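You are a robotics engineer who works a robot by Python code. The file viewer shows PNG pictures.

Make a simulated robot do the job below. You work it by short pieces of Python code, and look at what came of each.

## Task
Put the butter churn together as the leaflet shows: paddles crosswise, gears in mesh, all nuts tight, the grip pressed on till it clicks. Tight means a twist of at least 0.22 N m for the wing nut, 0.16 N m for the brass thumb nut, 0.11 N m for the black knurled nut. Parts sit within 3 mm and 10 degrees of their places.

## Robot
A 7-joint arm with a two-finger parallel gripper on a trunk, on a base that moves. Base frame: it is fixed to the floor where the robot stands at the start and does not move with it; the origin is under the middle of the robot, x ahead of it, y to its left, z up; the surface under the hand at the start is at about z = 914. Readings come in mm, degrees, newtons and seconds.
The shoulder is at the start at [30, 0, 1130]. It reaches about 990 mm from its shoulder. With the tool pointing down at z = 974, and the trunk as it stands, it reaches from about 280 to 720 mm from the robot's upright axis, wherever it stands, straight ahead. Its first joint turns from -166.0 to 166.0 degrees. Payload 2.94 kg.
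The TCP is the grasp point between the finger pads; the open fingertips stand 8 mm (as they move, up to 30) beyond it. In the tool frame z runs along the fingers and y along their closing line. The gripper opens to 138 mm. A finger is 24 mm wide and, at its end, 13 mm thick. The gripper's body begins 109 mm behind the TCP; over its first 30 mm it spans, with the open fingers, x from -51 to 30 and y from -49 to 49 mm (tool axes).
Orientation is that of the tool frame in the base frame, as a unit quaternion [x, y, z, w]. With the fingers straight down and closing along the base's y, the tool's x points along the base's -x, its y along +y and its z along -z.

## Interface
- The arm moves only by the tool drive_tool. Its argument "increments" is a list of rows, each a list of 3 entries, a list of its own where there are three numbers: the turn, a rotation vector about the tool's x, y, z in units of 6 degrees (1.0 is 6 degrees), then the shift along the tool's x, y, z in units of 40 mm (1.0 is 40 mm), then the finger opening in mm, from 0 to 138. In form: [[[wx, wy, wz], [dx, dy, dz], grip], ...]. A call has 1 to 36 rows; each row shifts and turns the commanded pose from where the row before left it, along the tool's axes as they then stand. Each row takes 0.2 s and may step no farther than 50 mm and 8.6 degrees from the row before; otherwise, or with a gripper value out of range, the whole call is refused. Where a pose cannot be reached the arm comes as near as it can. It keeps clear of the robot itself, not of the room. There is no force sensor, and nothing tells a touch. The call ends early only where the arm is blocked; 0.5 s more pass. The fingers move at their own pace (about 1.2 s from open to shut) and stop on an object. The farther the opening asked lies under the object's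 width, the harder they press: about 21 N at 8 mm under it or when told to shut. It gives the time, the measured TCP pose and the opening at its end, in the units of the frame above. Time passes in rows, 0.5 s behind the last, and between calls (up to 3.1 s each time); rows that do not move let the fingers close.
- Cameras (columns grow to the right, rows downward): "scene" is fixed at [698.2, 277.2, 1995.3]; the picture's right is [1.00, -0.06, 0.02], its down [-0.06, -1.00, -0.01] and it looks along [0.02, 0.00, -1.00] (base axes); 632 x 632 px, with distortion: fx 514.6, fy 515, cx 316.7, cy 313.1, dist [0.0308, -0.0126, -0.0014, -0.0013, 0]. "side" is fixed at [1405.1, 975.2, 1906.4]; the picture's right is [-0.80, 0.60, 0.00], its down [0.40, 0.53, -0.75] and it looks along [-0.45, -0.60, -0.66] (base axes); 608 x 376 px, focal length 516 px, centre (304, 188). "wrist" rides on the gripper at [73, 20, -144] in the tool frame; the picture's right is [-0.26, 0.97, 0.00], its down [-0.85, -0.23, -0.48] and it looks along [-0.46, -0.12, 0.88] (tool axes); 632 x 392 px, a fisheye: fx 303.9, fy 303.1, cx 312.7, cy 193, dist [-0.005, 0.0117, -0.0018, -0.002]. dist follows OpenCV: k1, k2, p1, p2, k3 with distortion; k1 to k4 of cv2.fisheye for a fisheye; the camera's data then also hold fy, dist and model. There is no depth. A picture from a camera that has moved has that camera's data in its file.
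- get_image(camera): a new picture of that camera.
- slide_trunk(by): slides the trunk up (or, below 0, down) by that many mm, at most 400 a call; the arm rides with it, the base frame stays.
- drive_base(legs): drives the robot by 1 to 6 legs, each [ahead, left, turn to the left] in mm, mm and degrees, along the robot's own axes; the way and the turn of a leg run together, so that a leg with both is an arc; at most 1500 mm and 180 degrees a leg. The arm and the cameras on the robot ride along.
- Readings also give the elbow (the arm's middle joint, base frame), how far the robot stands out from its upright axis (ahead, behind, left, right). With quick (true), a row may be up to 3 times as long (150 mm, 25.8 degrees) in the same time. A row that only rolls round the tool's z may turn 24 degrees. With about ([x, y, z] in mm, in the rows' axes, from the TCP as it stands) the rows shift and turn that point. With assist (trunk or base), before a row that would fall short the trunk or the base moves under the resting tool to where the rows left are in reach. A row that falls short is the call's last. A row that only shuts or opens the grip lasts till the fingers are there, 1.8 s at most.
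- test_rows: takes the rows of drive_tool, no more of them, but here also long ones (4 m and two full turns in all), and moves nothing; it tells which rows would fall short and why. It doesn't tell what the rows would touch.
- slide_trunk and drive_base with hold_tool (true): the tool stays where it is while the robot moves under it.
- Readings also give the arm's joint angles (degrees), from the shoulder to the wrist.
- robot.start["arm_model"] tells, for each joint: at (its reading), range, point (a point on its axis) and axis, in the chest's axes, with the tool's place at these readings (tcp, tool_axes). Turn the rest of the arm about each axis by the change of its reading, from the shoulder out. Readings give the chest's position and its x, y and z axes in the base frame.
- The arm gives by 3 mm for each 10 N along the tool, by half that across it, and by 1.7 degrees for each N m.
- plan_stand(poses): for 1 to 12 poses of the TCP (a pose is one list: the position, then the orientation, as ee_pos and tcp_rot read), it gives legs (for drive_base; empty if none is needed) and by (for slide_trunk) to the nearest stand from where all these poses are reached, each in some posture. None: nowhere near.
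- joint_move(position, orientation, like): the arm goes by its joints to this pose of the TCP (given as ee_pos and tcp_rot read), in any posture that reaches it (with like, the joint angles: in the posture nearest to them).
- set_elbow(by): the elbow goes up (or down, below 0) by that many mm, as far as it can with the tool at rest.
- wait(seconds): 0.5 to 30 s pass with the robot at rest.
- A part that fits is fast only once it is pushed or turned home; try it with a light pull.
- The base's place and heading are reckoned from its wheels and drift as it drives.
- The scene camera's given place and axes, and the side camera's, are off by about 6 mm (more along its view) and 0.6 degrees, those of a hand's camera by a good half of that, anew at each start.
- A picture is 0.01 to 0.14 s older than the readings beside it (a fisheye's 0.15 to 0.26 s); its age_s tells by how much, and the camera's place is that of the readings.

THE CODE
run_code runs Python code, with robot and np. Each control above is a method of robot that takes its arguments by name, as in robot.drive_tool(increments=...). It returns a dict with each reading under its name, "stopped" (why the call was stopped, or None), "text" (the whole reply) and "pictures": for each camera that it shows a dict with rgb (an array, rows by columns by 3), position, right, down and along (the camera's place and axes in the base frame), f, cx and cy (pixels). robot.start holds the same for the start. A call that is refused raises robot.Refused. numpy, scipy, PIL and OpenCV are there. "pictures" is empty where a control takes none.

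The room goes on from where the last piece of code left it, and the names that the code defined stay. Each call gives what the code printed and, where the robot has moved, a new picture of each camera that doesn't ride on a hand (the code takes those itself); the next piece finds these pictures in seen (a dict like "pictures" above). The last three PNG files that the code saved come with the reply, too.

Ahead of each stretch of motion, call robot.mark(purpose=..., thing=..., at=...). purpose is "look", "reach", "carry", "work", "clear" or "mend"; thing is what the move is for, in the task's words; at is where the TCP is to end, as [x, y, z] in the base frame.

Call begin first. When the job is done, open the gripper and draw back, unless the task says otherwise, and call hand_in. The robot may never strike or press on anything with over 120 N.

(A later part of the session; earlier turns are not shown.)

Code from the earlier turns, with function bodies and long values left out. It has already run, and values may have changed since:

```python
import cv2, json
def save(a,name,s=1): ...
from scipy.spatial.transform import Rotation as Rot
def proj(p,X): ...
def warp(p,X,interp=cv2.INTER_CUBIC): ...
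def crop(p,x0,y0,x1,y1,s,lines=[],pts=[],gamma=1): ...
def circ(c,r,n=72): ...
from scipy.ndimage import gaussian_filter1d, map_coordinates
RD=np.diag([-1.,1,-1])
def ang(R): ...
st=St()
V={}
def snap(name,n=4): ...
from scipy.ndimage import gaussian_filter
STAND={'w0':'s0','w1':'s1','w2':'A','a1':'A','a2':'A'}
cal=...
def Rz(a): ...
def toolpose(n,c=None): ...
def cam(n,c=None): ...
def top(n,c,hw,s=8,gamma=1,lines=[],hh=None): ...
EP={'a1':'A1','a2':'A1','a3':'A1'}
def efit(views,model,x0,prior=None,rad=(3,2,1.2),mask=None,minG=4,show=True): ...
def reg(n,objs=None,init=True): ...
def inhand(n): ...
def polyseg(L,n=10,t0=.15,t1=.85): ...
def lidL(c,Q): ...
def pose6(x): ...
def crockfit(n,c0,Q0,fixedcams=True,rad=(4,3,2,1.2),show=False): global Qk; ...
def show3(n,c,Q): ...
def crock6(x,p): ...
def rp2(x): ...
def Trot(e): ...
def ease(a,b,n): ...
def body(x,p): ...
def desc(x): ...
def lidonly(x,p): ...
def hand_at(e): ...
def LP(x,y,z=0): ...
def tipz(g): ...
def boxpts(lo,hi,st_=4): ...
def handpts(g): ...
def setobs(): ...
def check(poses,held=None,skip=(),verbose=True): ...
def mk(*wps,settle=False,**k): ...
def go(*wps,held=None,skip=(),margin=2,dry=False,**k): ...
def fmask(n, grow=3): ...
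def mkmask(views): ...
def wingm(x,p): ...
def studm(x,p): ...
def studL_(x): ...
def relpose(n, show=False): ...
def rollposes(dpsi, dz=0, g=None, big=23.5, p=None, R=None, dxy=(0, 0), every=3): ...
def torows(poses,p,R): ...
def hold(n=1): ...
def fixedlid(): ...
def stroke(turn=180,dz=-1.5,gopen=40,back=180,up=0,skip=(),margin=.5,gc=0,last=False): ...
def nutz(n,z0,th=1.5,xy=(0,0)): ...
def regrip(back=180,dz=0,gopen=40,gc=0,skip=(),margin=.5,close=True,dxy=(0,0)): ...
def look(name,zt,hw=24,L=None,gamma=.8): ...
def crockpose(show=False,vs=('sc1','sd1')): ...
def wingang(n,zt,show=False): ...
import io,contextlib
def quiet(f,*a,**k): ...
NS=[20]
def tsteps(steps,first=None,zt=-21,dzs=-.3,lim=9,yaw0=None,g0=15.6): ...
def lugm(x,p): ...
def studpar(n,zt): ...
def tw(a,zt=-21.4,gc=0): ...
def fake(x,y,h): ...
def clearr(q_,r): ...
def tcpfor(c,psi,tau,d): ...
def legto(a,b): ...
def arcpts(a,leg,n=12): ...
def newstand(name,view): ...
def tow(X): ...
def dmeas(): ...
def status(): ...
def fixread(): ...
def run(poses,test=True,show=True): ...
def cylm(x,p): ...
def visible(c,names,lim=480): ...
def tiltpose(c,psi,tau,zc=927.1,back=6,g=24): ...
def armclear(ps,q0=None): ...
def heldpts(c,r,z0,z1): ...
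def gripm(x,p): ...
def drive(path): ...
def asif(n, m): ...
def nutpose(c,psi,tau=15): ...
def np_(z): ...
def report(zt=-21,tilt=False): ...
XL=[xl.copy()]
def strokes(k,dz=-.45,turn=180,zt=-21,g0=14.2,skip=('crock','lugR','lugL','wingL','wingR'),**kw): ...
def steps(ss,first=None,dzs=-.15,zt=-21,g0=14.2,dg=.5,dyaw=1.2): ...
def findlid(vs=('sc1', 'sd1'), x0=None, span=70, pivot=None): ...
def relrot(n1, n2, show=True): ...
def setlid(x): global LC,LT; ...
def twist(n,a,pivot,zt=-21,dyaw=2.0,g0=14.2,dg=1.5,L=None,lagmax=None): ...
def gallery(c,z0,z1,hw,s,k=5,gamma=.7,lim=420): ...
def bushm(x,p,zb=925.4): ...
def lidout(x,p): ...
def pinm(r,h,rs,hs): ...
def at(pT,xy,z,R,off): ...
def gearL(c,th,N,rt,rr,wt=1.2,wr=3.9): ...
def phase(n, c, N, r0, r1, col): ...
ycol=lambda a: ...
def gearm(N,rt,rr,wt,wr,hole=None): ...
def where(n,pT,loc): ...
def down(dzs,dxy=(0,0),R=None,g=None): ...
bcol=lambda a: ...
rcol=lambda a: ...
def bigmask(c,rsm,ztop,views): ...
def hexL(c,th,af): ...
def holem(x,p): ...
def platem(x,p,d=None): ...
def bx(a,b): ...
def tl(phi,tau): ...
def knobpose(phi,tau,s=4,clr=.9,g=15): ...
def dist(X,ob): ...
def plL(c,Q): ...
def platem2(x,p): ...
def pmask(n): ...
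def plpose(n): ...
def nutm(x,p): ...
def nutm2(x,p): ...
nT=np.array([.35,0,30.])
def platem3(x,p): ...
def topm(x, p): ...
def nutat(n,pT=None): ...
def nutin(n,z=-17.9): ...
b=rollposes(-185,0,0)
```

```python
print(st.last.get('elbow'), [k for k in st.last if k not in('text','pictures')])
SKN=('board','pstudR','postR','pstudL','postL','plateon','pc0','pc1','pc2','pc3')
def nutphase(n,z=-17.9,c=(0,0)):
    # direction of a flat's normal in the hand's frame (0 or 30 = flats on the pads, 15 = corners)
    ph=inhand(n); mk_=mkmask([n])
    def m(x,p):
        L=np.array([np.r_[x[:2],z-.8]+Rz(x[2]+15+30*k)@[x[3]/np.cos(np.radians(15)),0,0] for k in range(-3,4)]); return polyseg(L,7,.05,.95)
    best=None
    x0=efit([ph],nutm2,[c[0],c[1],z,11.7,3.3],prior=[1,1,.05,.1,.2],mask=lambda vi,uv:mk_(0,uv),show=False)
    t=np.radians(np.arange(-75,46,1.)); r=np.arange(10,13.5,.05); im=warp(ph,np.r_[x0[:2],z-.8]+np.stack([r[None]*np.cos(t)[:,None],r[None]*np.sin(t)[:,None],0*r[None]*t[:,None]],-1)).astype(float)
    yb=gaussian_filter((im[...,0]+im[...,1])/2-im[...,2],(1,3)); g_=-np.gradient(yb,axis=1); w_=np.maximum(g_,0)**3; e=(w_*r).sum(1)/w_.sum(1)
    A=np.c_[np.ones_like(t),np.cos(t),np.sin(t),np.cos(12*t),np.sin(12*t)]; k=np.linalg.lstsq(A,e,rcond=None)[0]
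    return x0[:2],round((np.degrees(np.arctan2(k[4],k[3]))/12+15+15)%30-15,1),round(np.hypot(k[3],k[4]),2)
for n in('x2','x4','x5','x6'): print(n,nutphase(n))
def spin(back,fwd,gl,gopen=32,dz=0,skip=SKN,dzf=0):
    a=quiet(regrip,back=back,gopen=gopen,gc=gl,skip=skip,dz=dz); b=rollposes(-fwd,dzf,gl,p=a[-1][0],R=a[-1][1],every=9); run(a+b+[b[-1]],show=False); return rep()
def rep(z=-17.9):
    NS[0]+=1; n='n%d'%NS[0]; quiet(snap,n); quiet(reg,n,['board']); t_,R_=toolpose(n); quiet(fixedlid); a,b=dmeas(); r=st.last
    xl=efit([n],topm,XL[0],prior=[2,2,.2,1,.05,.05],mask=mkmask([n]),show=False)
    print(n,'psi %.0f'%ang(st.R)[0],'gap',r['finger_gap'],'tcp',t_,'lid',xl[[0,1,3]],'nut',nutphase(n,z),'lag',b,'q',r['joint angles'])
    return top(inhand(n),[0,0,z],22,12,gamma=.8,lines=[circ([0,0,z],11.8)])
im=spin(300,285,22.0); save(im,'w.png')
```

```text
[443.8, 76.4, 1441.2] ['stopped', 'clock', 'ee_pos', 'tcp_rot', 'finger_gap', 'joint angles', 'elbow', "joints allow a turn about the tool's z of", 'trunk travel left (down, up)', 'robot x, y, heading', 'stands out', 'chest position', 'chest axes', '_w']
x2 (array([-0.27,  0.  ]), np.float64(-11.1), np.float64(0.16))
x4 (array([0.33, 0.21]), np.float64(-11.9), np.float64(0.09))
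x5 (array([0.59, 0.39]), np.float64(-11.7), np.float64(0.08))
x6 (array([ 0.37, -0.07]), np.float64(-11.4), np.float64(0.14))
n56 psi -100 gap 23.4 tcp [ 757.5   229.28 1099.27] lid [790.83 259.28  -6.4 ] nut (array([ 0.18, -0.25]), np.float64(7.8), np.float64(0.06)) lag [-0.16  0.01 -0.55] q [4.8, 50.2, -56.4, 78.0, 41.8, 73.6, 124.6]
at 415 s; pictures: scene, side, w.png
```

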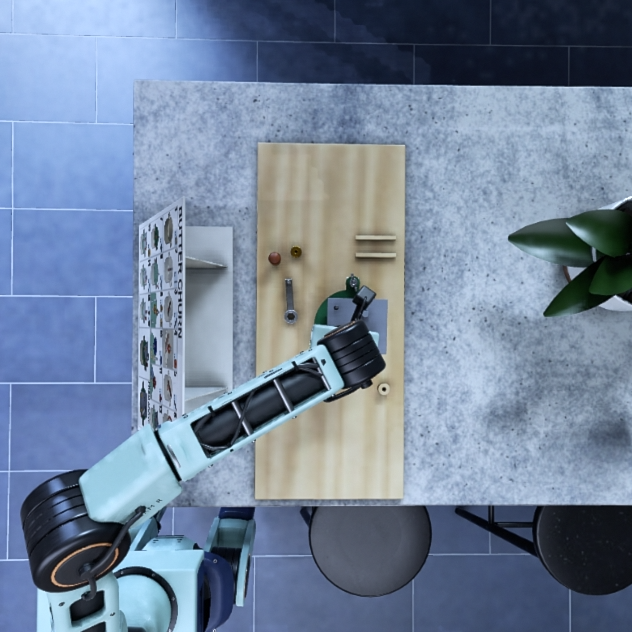

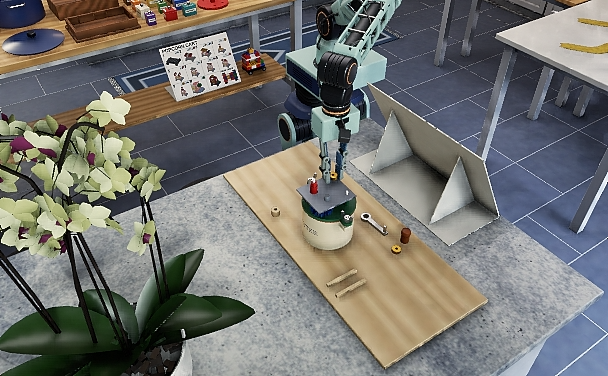

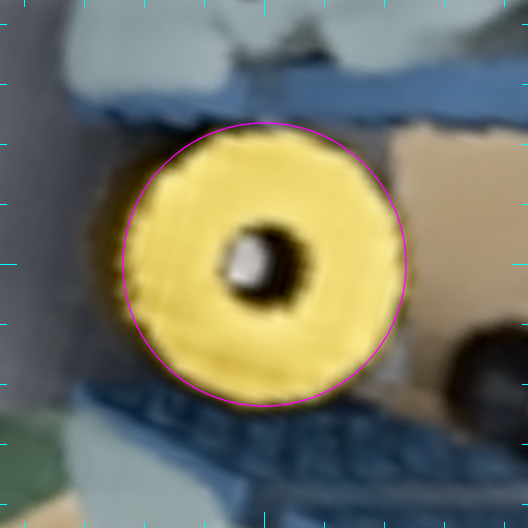

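```python
def outline(n,z=-17.9):
    ph=inhand(n); c=np.array([0,0,z]); t=np.radians(np.arange(0,360,1.5)); r=np.arange(9,13.5,.05)
    for it in range(2):
        im=warp(ph,c+np.stack([r[None]*np.cos(t)[:,None],r[None]*np.sin(t)[:,None],0*r[None]*t[:,None]],-1)).astype(float)
        yb=gaussian_filter((im[...,0]+im[...,1])/2,(.7,3)); g_=-np.gradient(yb,axis=1); w_=np.maximum(g_,0)**4; e=(w_*r).sum(1)/w_.sum(1)
        A=np.c_[np.ones_like(t),np.cos(t),np.sin(t),np.cos(2*t),np.sin(2*t),np.cos(12*t),np.sin(12*t)]; k=np.linalg.lstsq(A,e,rcond=None)[0]; c=c+[k[1],k[2],0]
    sp=np.abs(np.fft.rfft(e))/len(e)*2
    return c[:2],round(k[0],2),round((np.degrees(np.arctan2(k[6],k[5]))/12+30)%30-15,1),sp[8:21].round(2)
for n in('x6','n56'): print(n,outline(n))
save(np.hstack([top(inhand(n),[0,0,-17.9],16,22,gamma=1.3) for n in('x6','n56')]),'w.png')
```

```text
x6 (array([ 0.15, -0.01]), np.float64(11.3), np.float64(-7.1), array([0.03, 0.02, 0.02, 0.06, 0.16, 0.08, 0.01, 0.04, 0.04, 0.02, 0.01, 0.  , 0.01]))
n56 (array([-0.  , -0.22]), np.float64(11.37), np.float64(4.0), array([0.04, 0.04, 0.04, 0.03, 0.14, 0.04, 0.01, 0.03, 0.05, 0.05, 0.06, 0.02, 0.03]))
at 415 s; pictures: w.png
```

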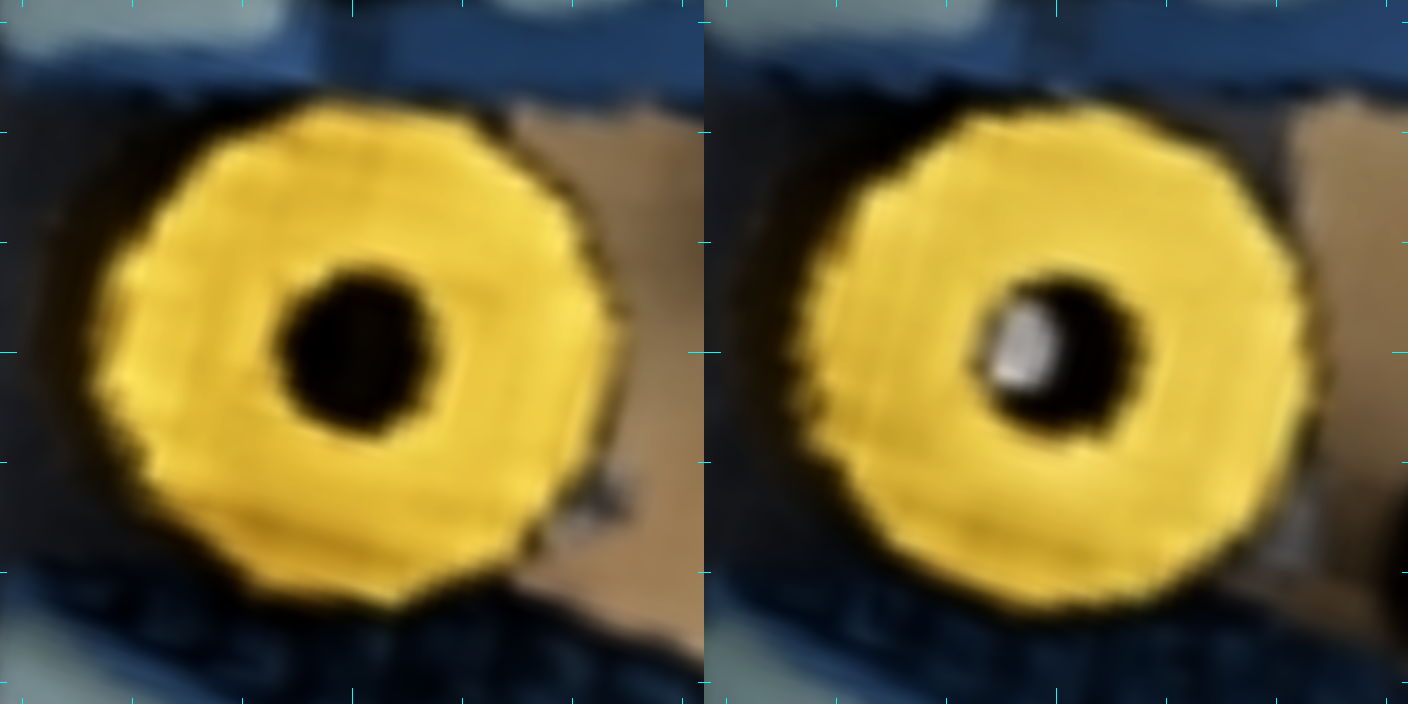

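```python
im=spin(270,285,22.0); n='n%d'%NS[0]; print(outline(n))
save(np.hstack([top(inhand(n_),[0,0,-17.9],16,16,gamma=1.2) for n_ in('x6','n56',n)]),'w.png')
```

```text
n57 psi -115 gap 24.0 tcp [ 756.73  230.59 1099.72] lid [792.12 258.95  -6.75] nut (array([ 0.25, -0.12]), np.float64(10.9), np.float64(0.14)) lag [ 0.07  0.32 -0.25] q [4.3, 51.4, -58.4, 77.8, 43.9, 74.6, 138.1]
(array([ 0.08, -0.14]), np.float64(11.37), np.float64(9.5), array([0.03, 0.01, 0.05, 0.03, 0.1 , 0.05, 0.03, 0.02, 0.03, 0.03, 0.01, 0.03, 0.02]))
at 421 s; pictures: scene, side, w.png
```

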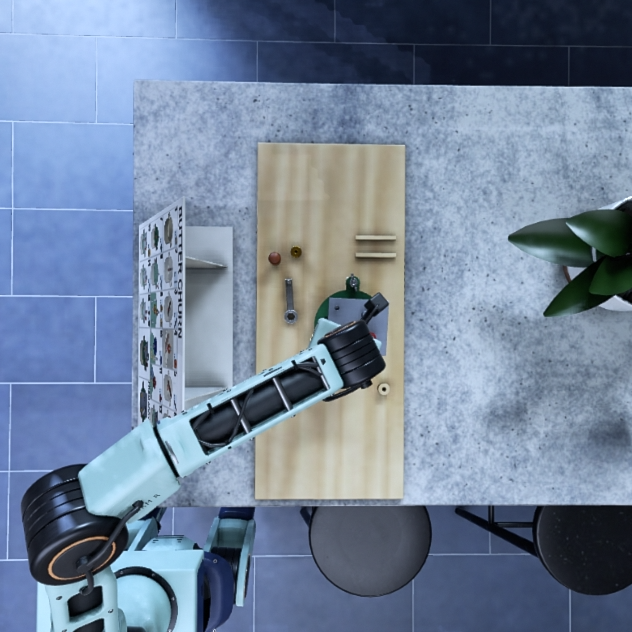

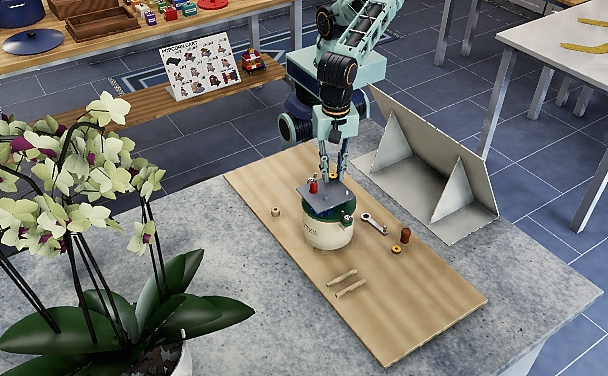

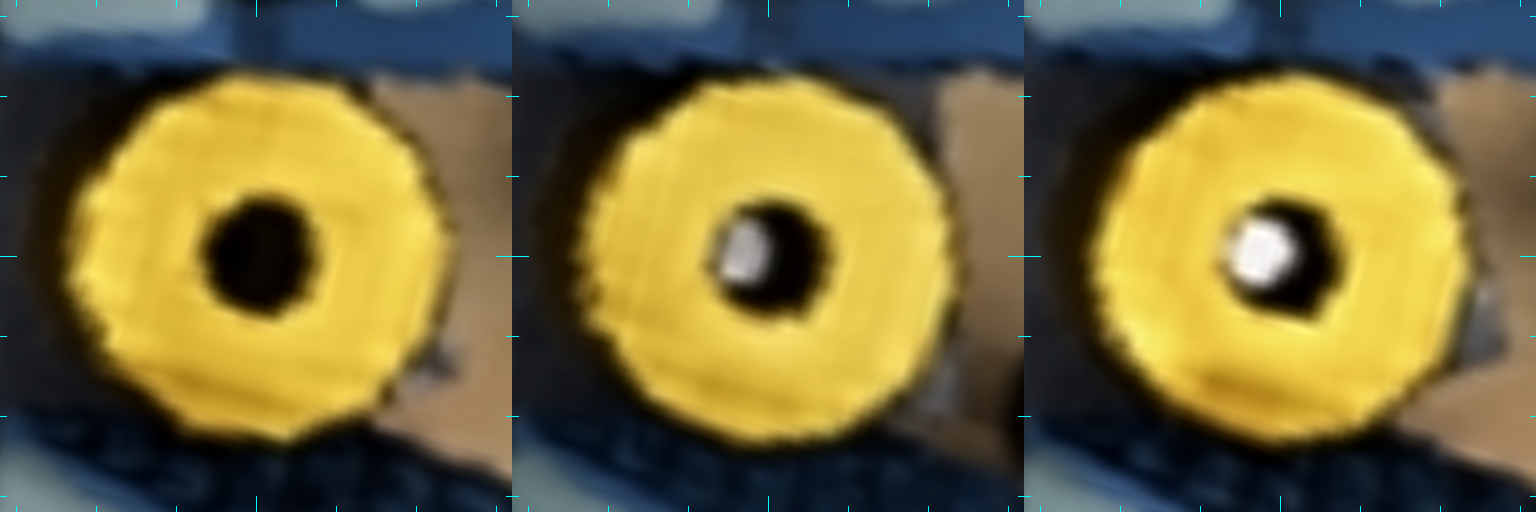

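```python
def asm(x,p,dz=31):
    c,Q=pose6(x); return topm(x,p)+platem(np.r_[c+Q@[-.5,.2,dz],x[3:]],p)[:4]
def coarse(n,x0,pivot,span=25,step=1.):
    # search on the turn about a pivot: edge strength along the model's curves
    p=cam(n); im=gaussian_filter(p['rgb'].astype(np.float32),(.8,.8,0)); G=np.sqrt((np.gradient(im,axis=0)**2+np.gradient(im,axis=1)**2).sum(-1)); G=np.minimum(G,25)
    if n in STAND: G[fmask(n)]=0
    out=[]; pv=np.r_[pivot[:2],0]
    for d in np.arange(-span,span*.4,step):
        c=Rz(d)@(np.r_[x0[:2],0]-pv)+pv; x=np.r_[c[:2],x0[2],x0[3]+d,0,0]; X=np.vstack([l[0][l[1]] if isinstance(l,tuple) else l for l in asm(x,p)]); uv=proj(p,X)
        out.append((map_coordinates(G,[uv[:,1],uv[:,0]],order=1).mean(),d,x))
    return max(out,key=lambda t:t[0])[2]
for n in('x5','x6','n56','n57'):
    x=coarse(n,XL[0],LP(-30,-32),15,.5); x=efit([n],asm,x,prior=[2,2,.2,2,.05,.05],mask=mkmask([n]),show=False); c2,Q2=pose6(x); print(n,x[:4],'stud',c2+Q2@[-30,-32,0])
xs=efit(['sc1','sd1'],asm,x,prior=[2,2,.2,2,.05,.05],show=False); print(xs)
c2,Q2=pose6(x); save(np.hstack([crop(cam('n57'),150,0,500,300,3,gamma=.8,lines=lidL(c2,Q2)[:1]+plL(c2+[0,0,31],Q2)),cv2.resize(crop(cam('sd1'),290,160,360,230,12,gamma=.8),(900,900))]),'w.png')
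```

```text
x5 [ 790.59  258.44 1036.57   -6.55] stud [ 757.14  230.06 1036.54]
x6 [ 789.83  258.9  1036.45   -6.41] stud [ 756.45  230.45 1036.42]
n56 [ 790.84  257.99 1036.11   -4.62] stud [ 758.36  228.51 1036.12]
n57 [ 792.72  256.31 1037.1    -9.61] stud [ 757.8   229.76 1037.12]
[ 791.41  257.98 1036.7    -6.38    0.07   -0.02]
at 421 s; pictures: w.png
```

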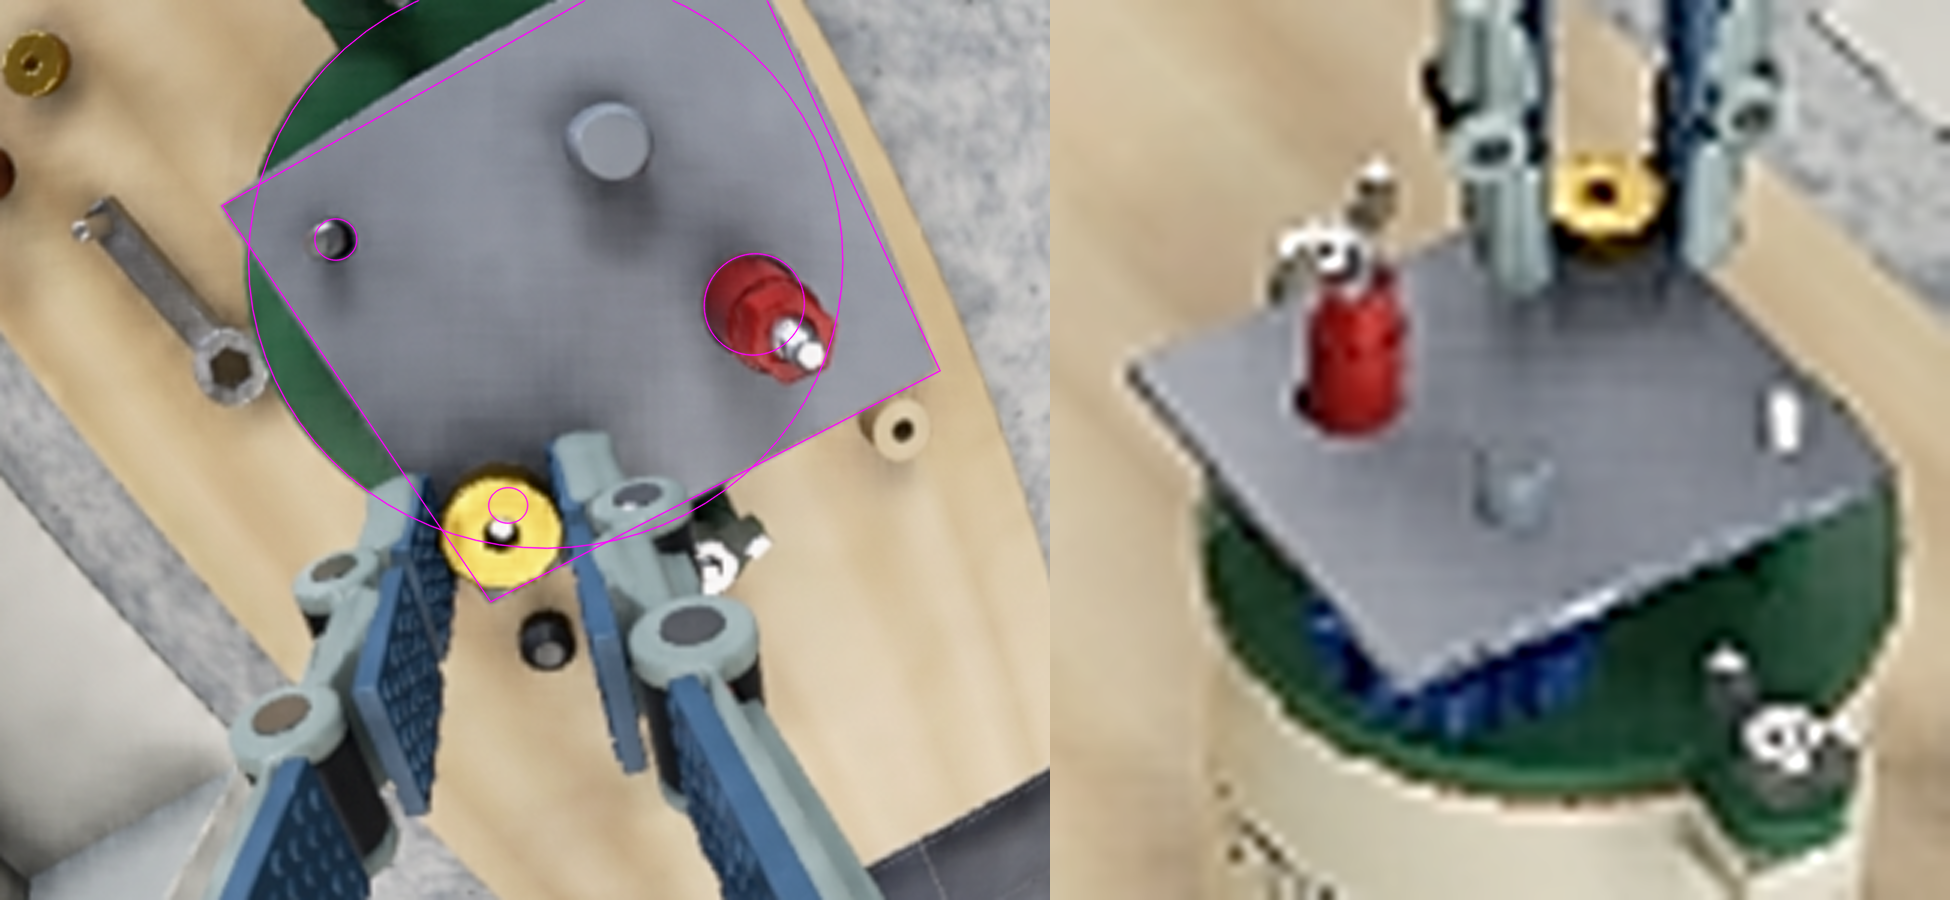

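```python
def platem4(x,p):
    o=platem(x,p); return o[:4]+o[7:]
for n in('x6','n56','n57'):
    x0=XL[0].copy() if n!='n57' else np.array([791.8,257.2,1036.5,-8.3,0,0])
    xl=efit([n],topm,x0,prior=[2,2,.2,2,.05,.05],mask=mkmask([n]),show=False,rad=(4,3,2,1.2))
    xp=efit([n],platem4,x0+[0,0,31,0,0,0],prior=[2,2,2,2,3,3],mask=mkmask([n]),show=False,rad=(4,3,2,1.2)); print(n,xl[:4],xp)
xp2=efit(['n57','sd1','sc1'],platem4,xp,prior=[2,2,2,2,3,3],mask=mkmask(['n57','sd1','sc1']),show=False); print(xp2)
xl2=efit(['n57','sd1','sc1'],topm,xl,prior=[2,2,2,2,3,3],mask=mkmask(['n57','sd1','sc1']),show=False); print(xl2)
save(np.hstack([crop(cam(n),200,0,480,230,3,gamma=.8,lines=(lidL(*pose6(xl))[:1]+plL(*pose6(xp)) if n=='n57' else [])) for n in('x6','n57')]),'w.png')
```

```text
x6 [ 790.83  259.44 1036.56   -6.4 ] [ 790.18  258.89 1068.33   -6.49    3.09   -0.36]
n56 [ 790.81  259.29 1036.5    -6.4 ] [ 790.63  258.19 1067.38   -4.64    0.84    0.04]
n57 [ 792.05  258.96 1036.55   -8.3 ] [ 792.37  256.53 1068.27   -9.67    0.17    0.13]
[ 792.11  256.63 1067.91   -9.53   -0.64   -0.31]
[ 790.62  258.18 1034.9    -6.71   -1.51   -1.28]
at 421 s; pictures: w.png
```

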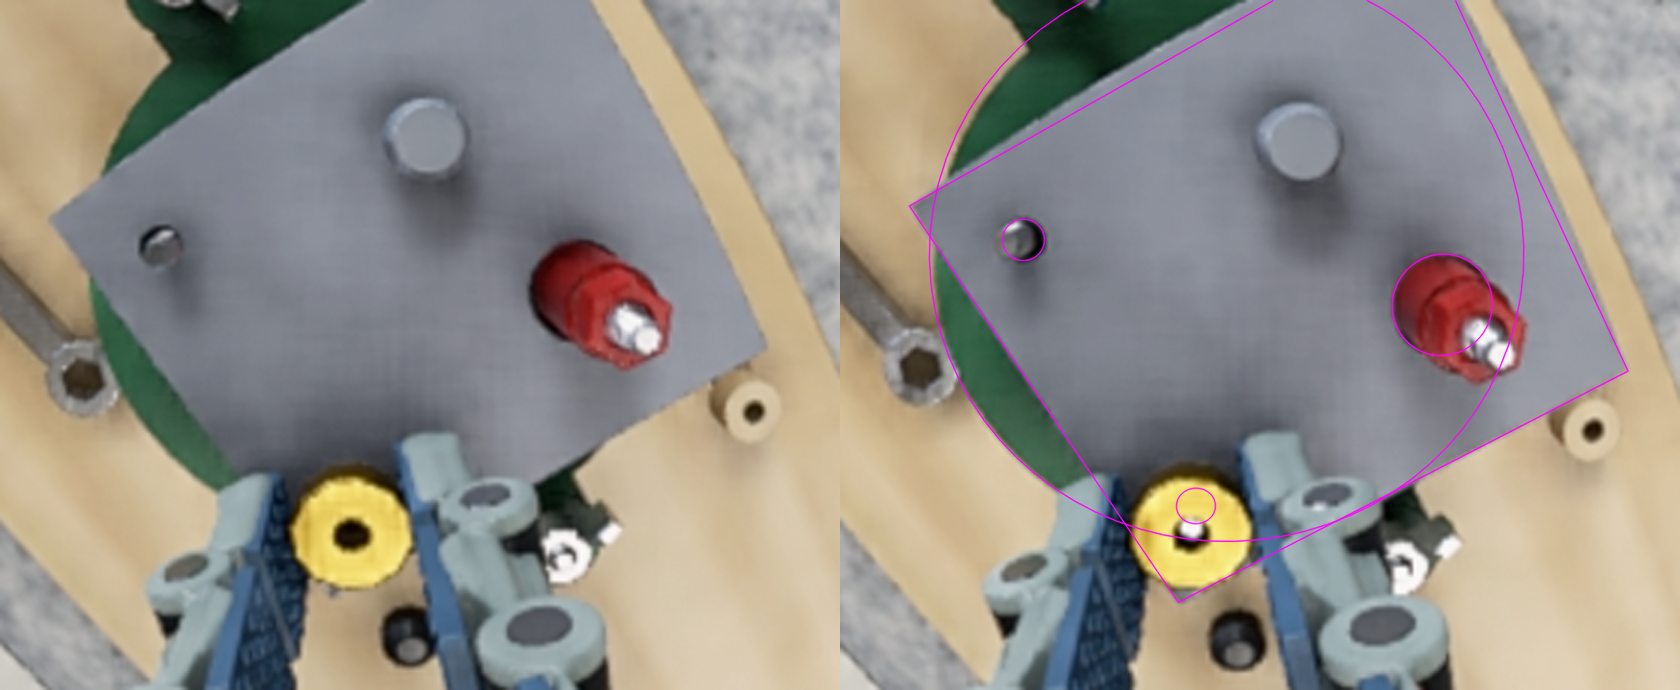

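```python
snap('x7'); reg('x7',['board']); fixedlid()
n='x7'
xl=efit([n],topm,[791.8,257.2,1036.5,-7.5,0,0],prior=[2,2,.2,2,.05,.05],mask=mkmask([n]),show=False,rad=(4,3,2,1.2))
xp=efit([n],platem4,[791.8,257.2,1067.5,-7.5,0,0],prior=[2,2,2,2,3,3],mask=mkmask([n]),show=False,rad=(4,3,2,1.2)); print(xl,xp)
print([V[k].get('age_s') for k in('x6','n56','n57','x7')], cal['d']['n57'],cal['d']['x7'],cal['d']['n56'])
print(outline('x7'))
save(np.hstack([crop(cam(n),200,0,480,230,3,gamma=.8,lines=(lidL(*pose6(xl))[:1]+plL(*pose6(xp)) if n=='x7' else [])) for n in('n57','x7')]),'w.png')
```

```text
x7 cam in cmd tool [  73.26   12.58 -143.2 ]
x7 {'sc': 0, 'a1': 0, 'a2': 0, 'a3': 0} x7 true-cmd [-0.2  -0.21 -0.22] [ 0.05  0.09 -0.17]
scene noise 1.1208795351226524
side noise 1.0832535465459538
[ 791.92  259.04 1036.57   -5.6     0.     -0.  ] [ 792.25  256.55 1068.31   -9.69    0.16    0.11]
[0.202, 0.198, 0.226, 0.226] [ 1.46  0.83  0.42 -0.07 -0.19  0.15] [ 1.36  0.84  0.47 -0.07 -0.17  0.14] [ 1.76  0.71 -0.81 -0.09  0.35  2.11]
(array([ 0.08, -0.14]), np.float64(11.36), np.float64(9.4), array([0.03, 0.01, 0.05, 0.03, 0.1 , 0.05, 0.03, 0.02, 0.03, 0.03, 0.01, 0.03, 0.02]))
at 421 s; pictures: w.png
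```

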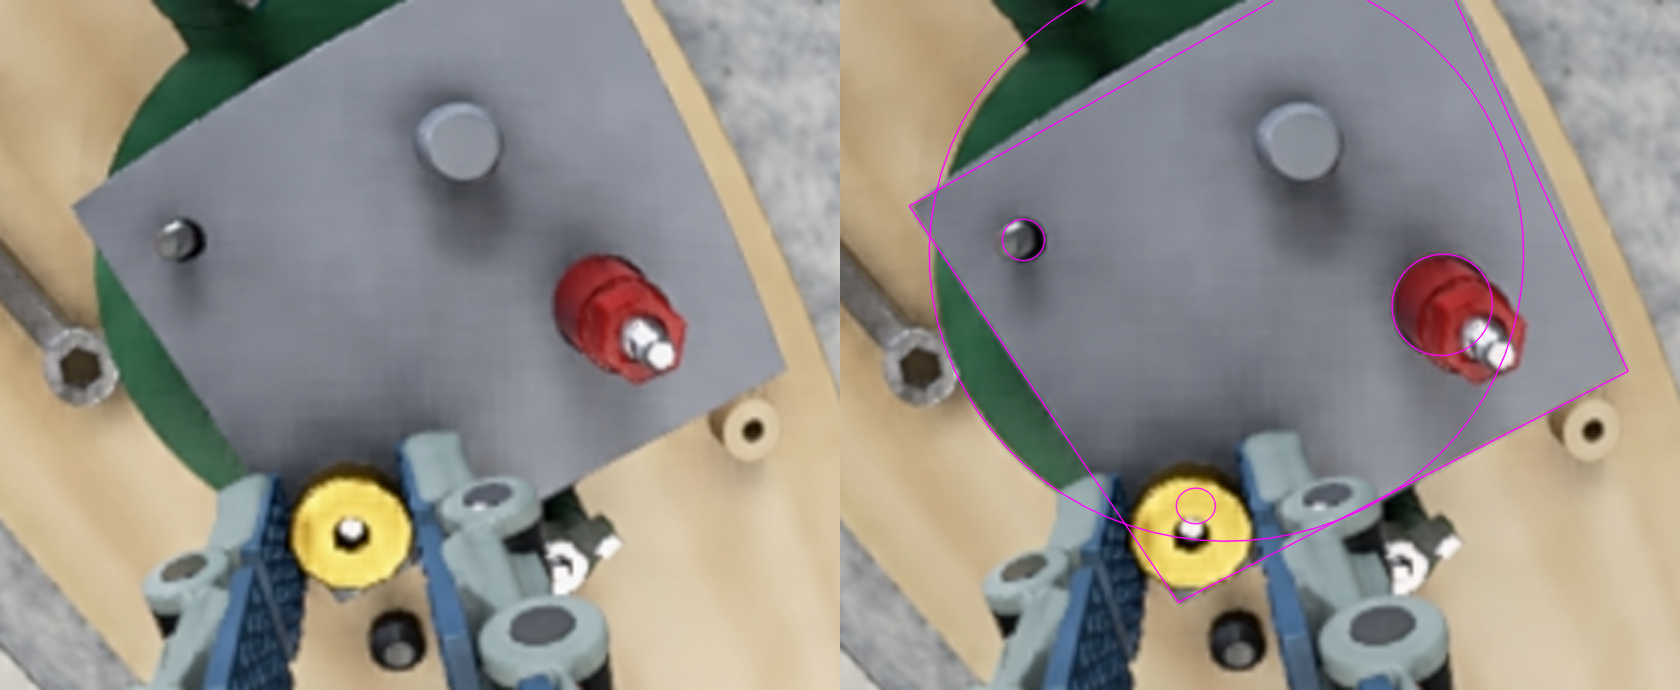

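```python
def reg2(n,yaws=(0,1.5,3,4.5)):
    STAND[n]=st.stand; EP[n]=st.ep; cmd=V[n]['cmd']; best=None
    for y_ in yaws:
        V[n]['cmd']=(cmd[0],Rz(y_)@cmd[1]); f=io.StringIO()
        with contextlib.redirect_stdout(f): reg(n,['board'])
        s=f.getvalue(); k=sum(eval(s[s.index('{'):s.index('}')+1]).values())
        if best is None or k>best[0]: best=(k,y_)
        if k>300: break
    V[n]['cmd']=(cmd[0],Rz(best[1])@cmd[1]); quiet(reg,n,['board']); V[n]['cmd']=cmd
    t_,R_=toolpose(n); print(n,'matches',best,'true-cmd',t_-cmd[0],np.degrees(Rot.from_matrix(R_@cmd[1].T).as_rotvec()))
for n in('n56','x7'):
    reg2(n,(1.5,2.5,3.5))
    x=coarse(n,XL[0],LP(-30,-32),15,.5)
    xl=efit([n],topm,x,prior=[2,2,.2,2,.05,.05],mask=mkmask([n]),show=False)
    xp=efit([n],platem4,x+[0,0,31,0,0,0],prior=[2,2,2,2,3,3],mask=mkmask([n]),show=False); print(xl,xp)
print(efit(['sc1','sd1'],topm,XL[0],prior=[2,2,.2,2,.05,.05],show=False),efit(['sc1','sd1'],platem4,xp,prior=[2,2,.5,2,1,1],show=False))
save(crop(cam(n),200,0,480,230,4,gamma=.8,lines=lidL(*pose6(xl))+plL(*pose6(xp))),'w.png')
```

```text
n56 matches (347, 1.5) true-cmd [ 0.73 -1.54 -0.59] [-0.13  0.42  1.54]
[ 790.84  259.3  1036.51   -5.9     0.     -0.  ] [ 790.69  258.18 1067.52   -4.64    0.87    0.09]
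x7 matches (344, 2.5) true-cmd [ 0.56 -1.58 -0.94] [0.1  0.23 3.21]
[ 791.03  259.59 1036.56   -7.9     0.     -0.  ] [ 791.32  257.26 1067.54   -6.3     0.3     0.16]
[ 790.84  258.24 1036.29   -6.37    0.01   -0.01] [ 791.33  257.72 1066.66   -6.17    0.83   -2.07]
at 421 s; pictures: w.png
```

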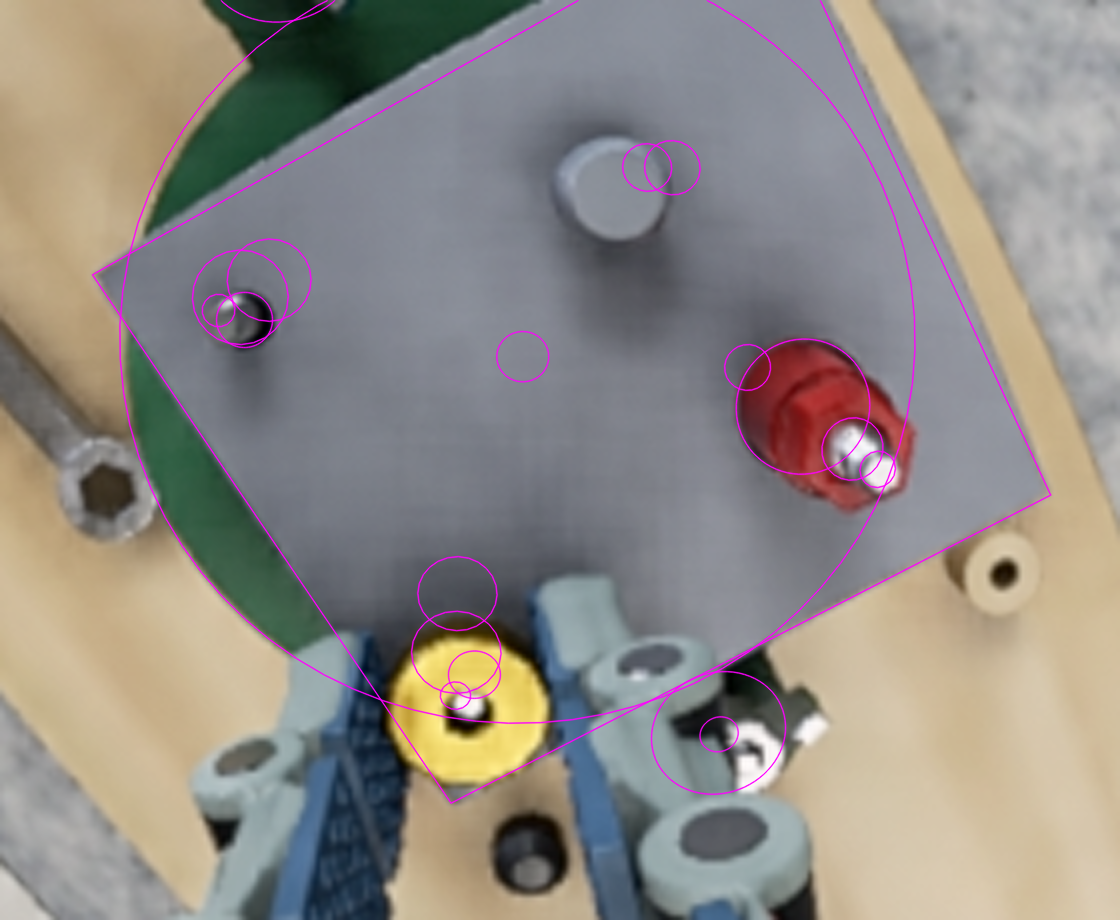

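```python
def rep(z=-17.9):
    NS[0]+=1; n='n%d'%NS[0]; quiet(snap,n); quiet(reg2,n,(0,1.5,3)); t_,R_=toolpose(n); quiet(fixedlid); a,b=dmeas(); r=st.last
    x=coarse(n,XL[0],PV_,30,1.); xp=efit([n],platem4,x+[0,0,31,0,0,0],prior=[2,2,.5,2,1,1],mask=mkmask([n]),show=False)
    xf=efit(['sc1','sd1'],topm,np.r_[xp[:2],1036.5,xp[3],0,0],prior=[2,2,.2,2,.05,.05],show=False)
    o=outline(n,z) if z is not None else None
    print(n,'psi %.0f true %.1f'%(ang(st.R)[0],ang(R_)[0]),'gap',r['finger_gap'],'tcp',t_,'plate',xp,'lid(fixed)',xf[[0,1,3]],'nut',o and o[:3],'lag',b,'j7',r['joint angles'][6])
    return top(inhand(n),[0,0,z or -17.9],18,14,gamma=1)
PV_=LP(-30,-32)
def slow(a,g,dz=0):
    p,R=st.p.copy(),st.R.copy(); n=max(int(np.ceil(a/7)),2)
    ps=[(p+[0,0,dz*k/n],R@Rot.from_rotvec([0,0,np.radians(a*k/n)]).as_matrix(),g) for k in range(1,n+1)]; run(ps+[ps[-1]],show=False); return rep()
save(slow(12,22.0),'w.png')
```

```text
code48:5: RuntimeWarning: invalid value encountered in sqrt
  q_=np.array(c[:2])+r*(s*t*np.sqrt(1-a*a)-d*a); out.append(seg([*q_,z0],[*q_,z1],n))
code75:18: RuntimeWarning: invalid value encountered in cast
  u=np.clip(np.round(uv).astype(int),0,[m.shape[1]-1,m.shape[0]-1]); return ~m[u[:,1],u[:,0]]
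n58 psi -127 true -124.7 gap 24.0 tcp [ 757.2   229.14 1099.02] plate [ 791.18  257.12 1067.7    -6.17    0.72   -0.14] lid(fixed) [790.76 258.16  -6.56] nut (array([ 0.  , -0.14]), np.float64(11.37), np.float64(9.3)) lag [ 0.21  0.1  -0.21] j7 149.3
at 422 s; pictures: scene, side, w.png
```

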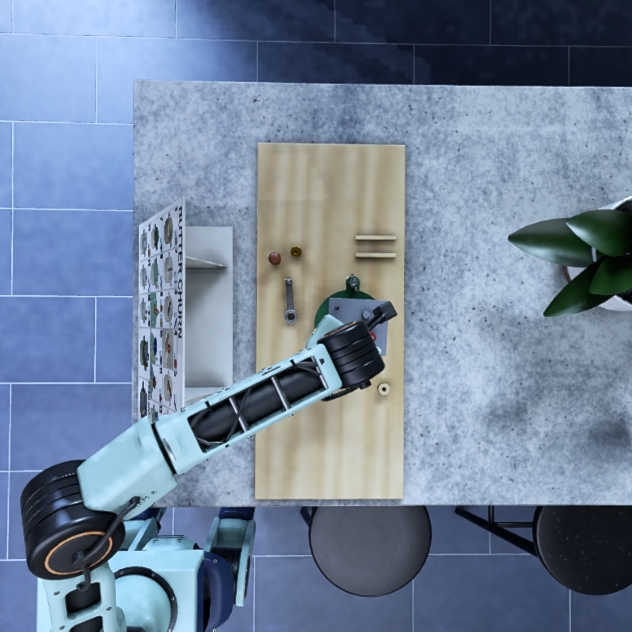

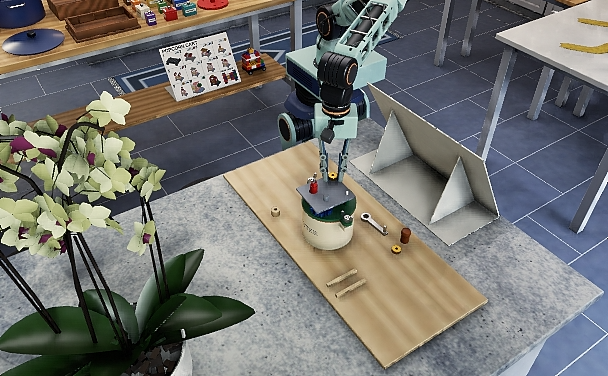

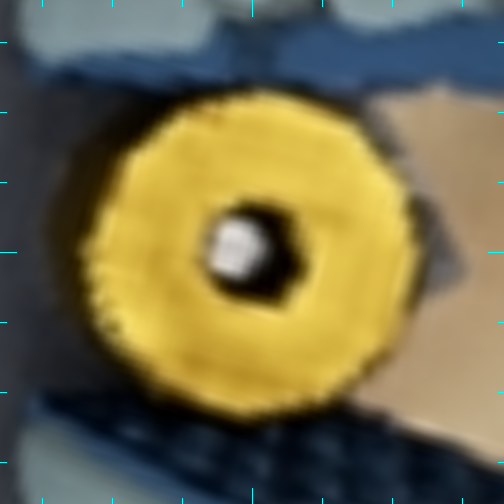

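```python
r=robot.wait(seconds=.5); st.last=r; fixread()
import warnings; warnings.filterwarnings('ignore')
save(rep(),'w.png'); print(V['n%d'%NS[0]].get('age_s'))
```

```text
n59 psi -127 true -127.3 gap 24.0 tcp [ 757.11  229.15 1099.  ] plate [ 790.8   257.37 1067.46   -5.9    -0.06   -1.01] lid(fixed) [790.7  258.1   -6.56] nut (array([ 0.01, -0.13]), np.float64(11.34), np.float64(8.4)) lag [ 0.21  0.1  -0.21] j7 149.3
0.222
at 423 s; pictures: scene, side, w.png
```

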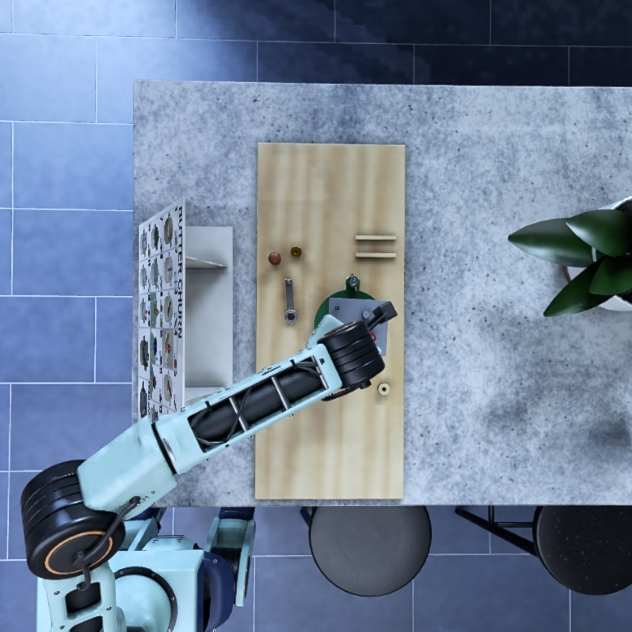

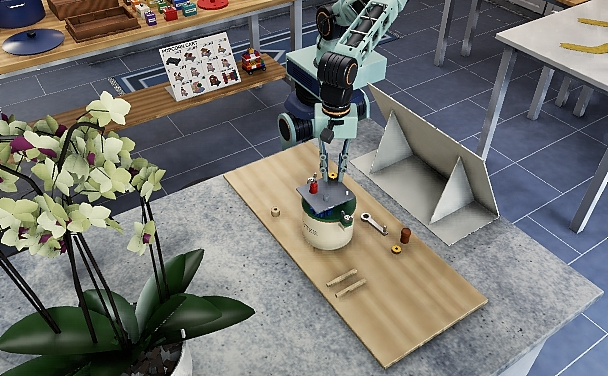

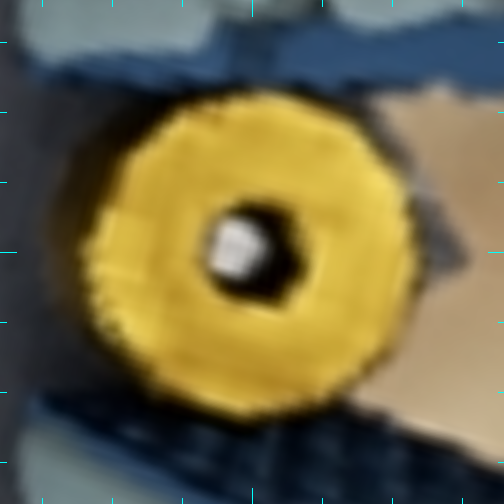

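```python
def spin(back,fwd,gl,gopen=32,dz=0,skip=SKN,dzf=0):
    a=quiet(regrip,back=back,gopen=gopen,gc=gl,skip=skip,dz=dz); b=rollposes(-(fwd-8),dzf,gl,p=a[-1][0],R=a[-1][1],every=9); e=rollposes(-8,0,gl,p=b[-1][0],R=b[-1][1])
    run(a+b+e+e+e,show=False); return rep()
def studdepth(n,z=-17.9):
    ph=inhand(n); o=outline(n,z); u,v=np.meshgrid(np.arange(-4,4,.1),np.arange(-4,4,.1)); im=warp(ph,np.stack([u+o[0][0],v+o[0][1],0*u+z],-1)).astype(float)
    w=np.maximum(im[...,2]-110,0)*(np.hypot(u,v)<3.6); return np.round([(w*u).sum()/w.sum(),(w*v).sum()/w.sum(),(im[...,2]>120).sum()*.01],2)
im=spin(300,285,22.0); save(im,'w.png')
for n in('n56','n57','n59','n%d'%NS[0]): print(n,studdepth(n))
```

```text
n60 psi -112 true -112.2 gap 22.8 tcp [ 757.49  229.48 1099.37] plate [ 790.65  257.88 1067.81   -4.39    1.15   -0.23] lid(fixed) [790.79 258.22  -6.53] nut (array([-0.07, -0.08]), np.float64(11.29), np.float64(-0.1)) lag [ 0.06  0.32 -0.1 ] j7 135.6
n56 [-1.59  0.28  7.62]
n57 [-1.37  0.42 14.64]
n59 [-1.31  0.49  9.99]
n60 [-1.1   0.33 13.08]
at 430 s; pictures: scene, side, w.png
```

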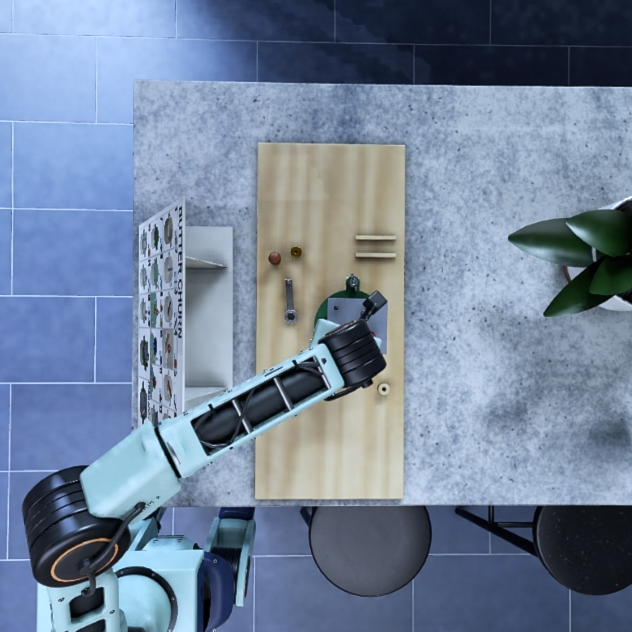

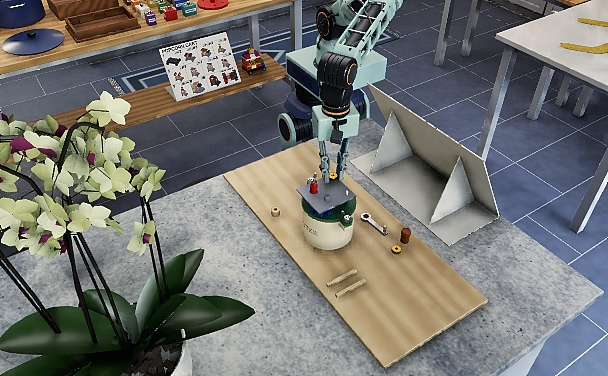

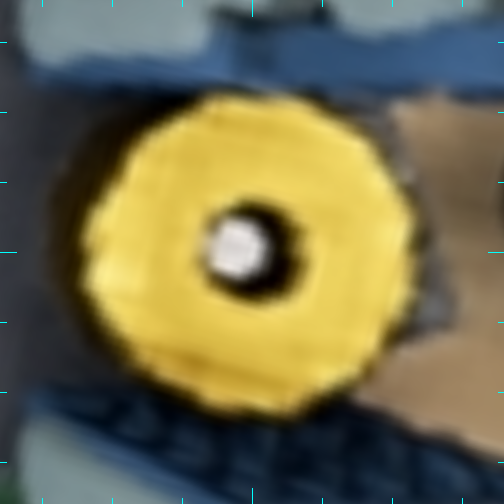

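```python
im=spin(270,285,22.0); save(im,'w.png'); print(studdepth('n%d'%NS[0]))
```

```text
n61 psi -127 true -126.9 gap 23.6 tcp [ 757.35  229.44 1098.86] plate [ 790.23  257.94 1067.6    -4.18   -0.03   -0.17] lid(fixed) [790.79 258.19  -6.47] nut (array([-0.17,  0.12]), np.float64(11.2), np.float64(3.9)) lag [ 0.1   0.31 -0.11] j7 149.2
[-0.83  0.14 12.39]
at 437 s; pictures: scene, side, w.png
```

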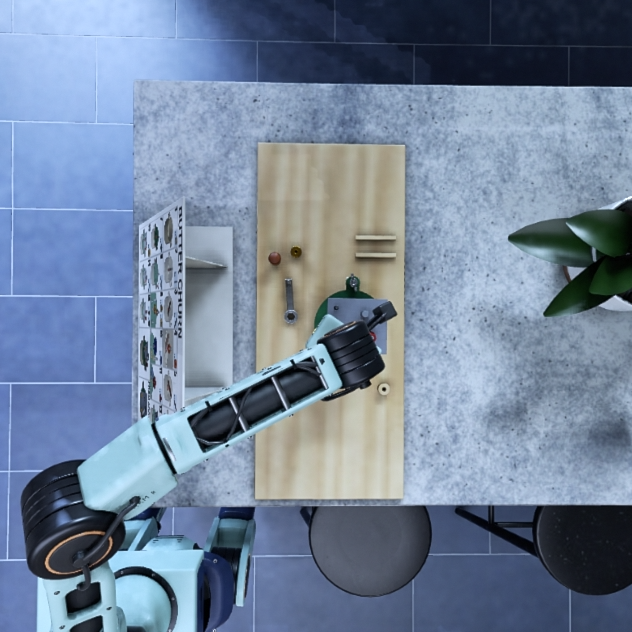

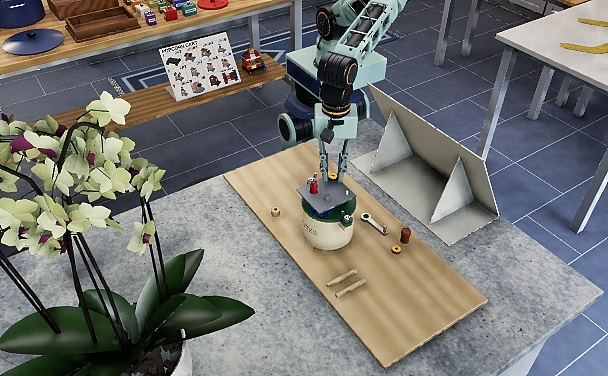

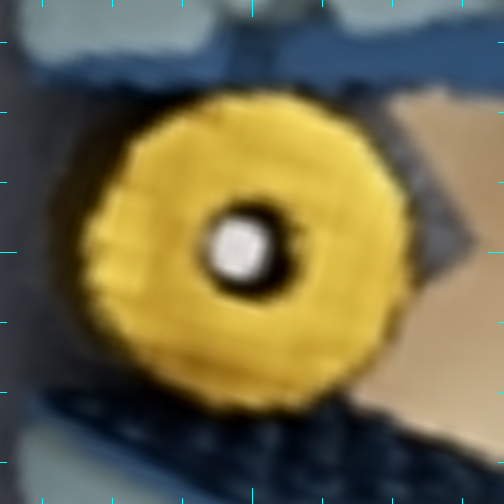

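```python
im=spin(300,255,22.0); save(im,'w.png'); print(studdepth('n%d'%NS[0]))
```

```text
n62 psi -82 true -81.6 gap 23.6 tcp [ 757.34  228.79 1099.81] plate [ 790.69  257.58 1068.13   -5.05   -0.     -0.29] lid(fixed) [790.62 258.05  -6.72] nut (array([-1.71,  0.2 ]), np.float64(11.35), np.float64(11.7)) lag [-0.26  0.23  0.18] j7 108.0
[-0.42  0.23 15.17]
at 443 s; pictures: scene, side, w.png
```

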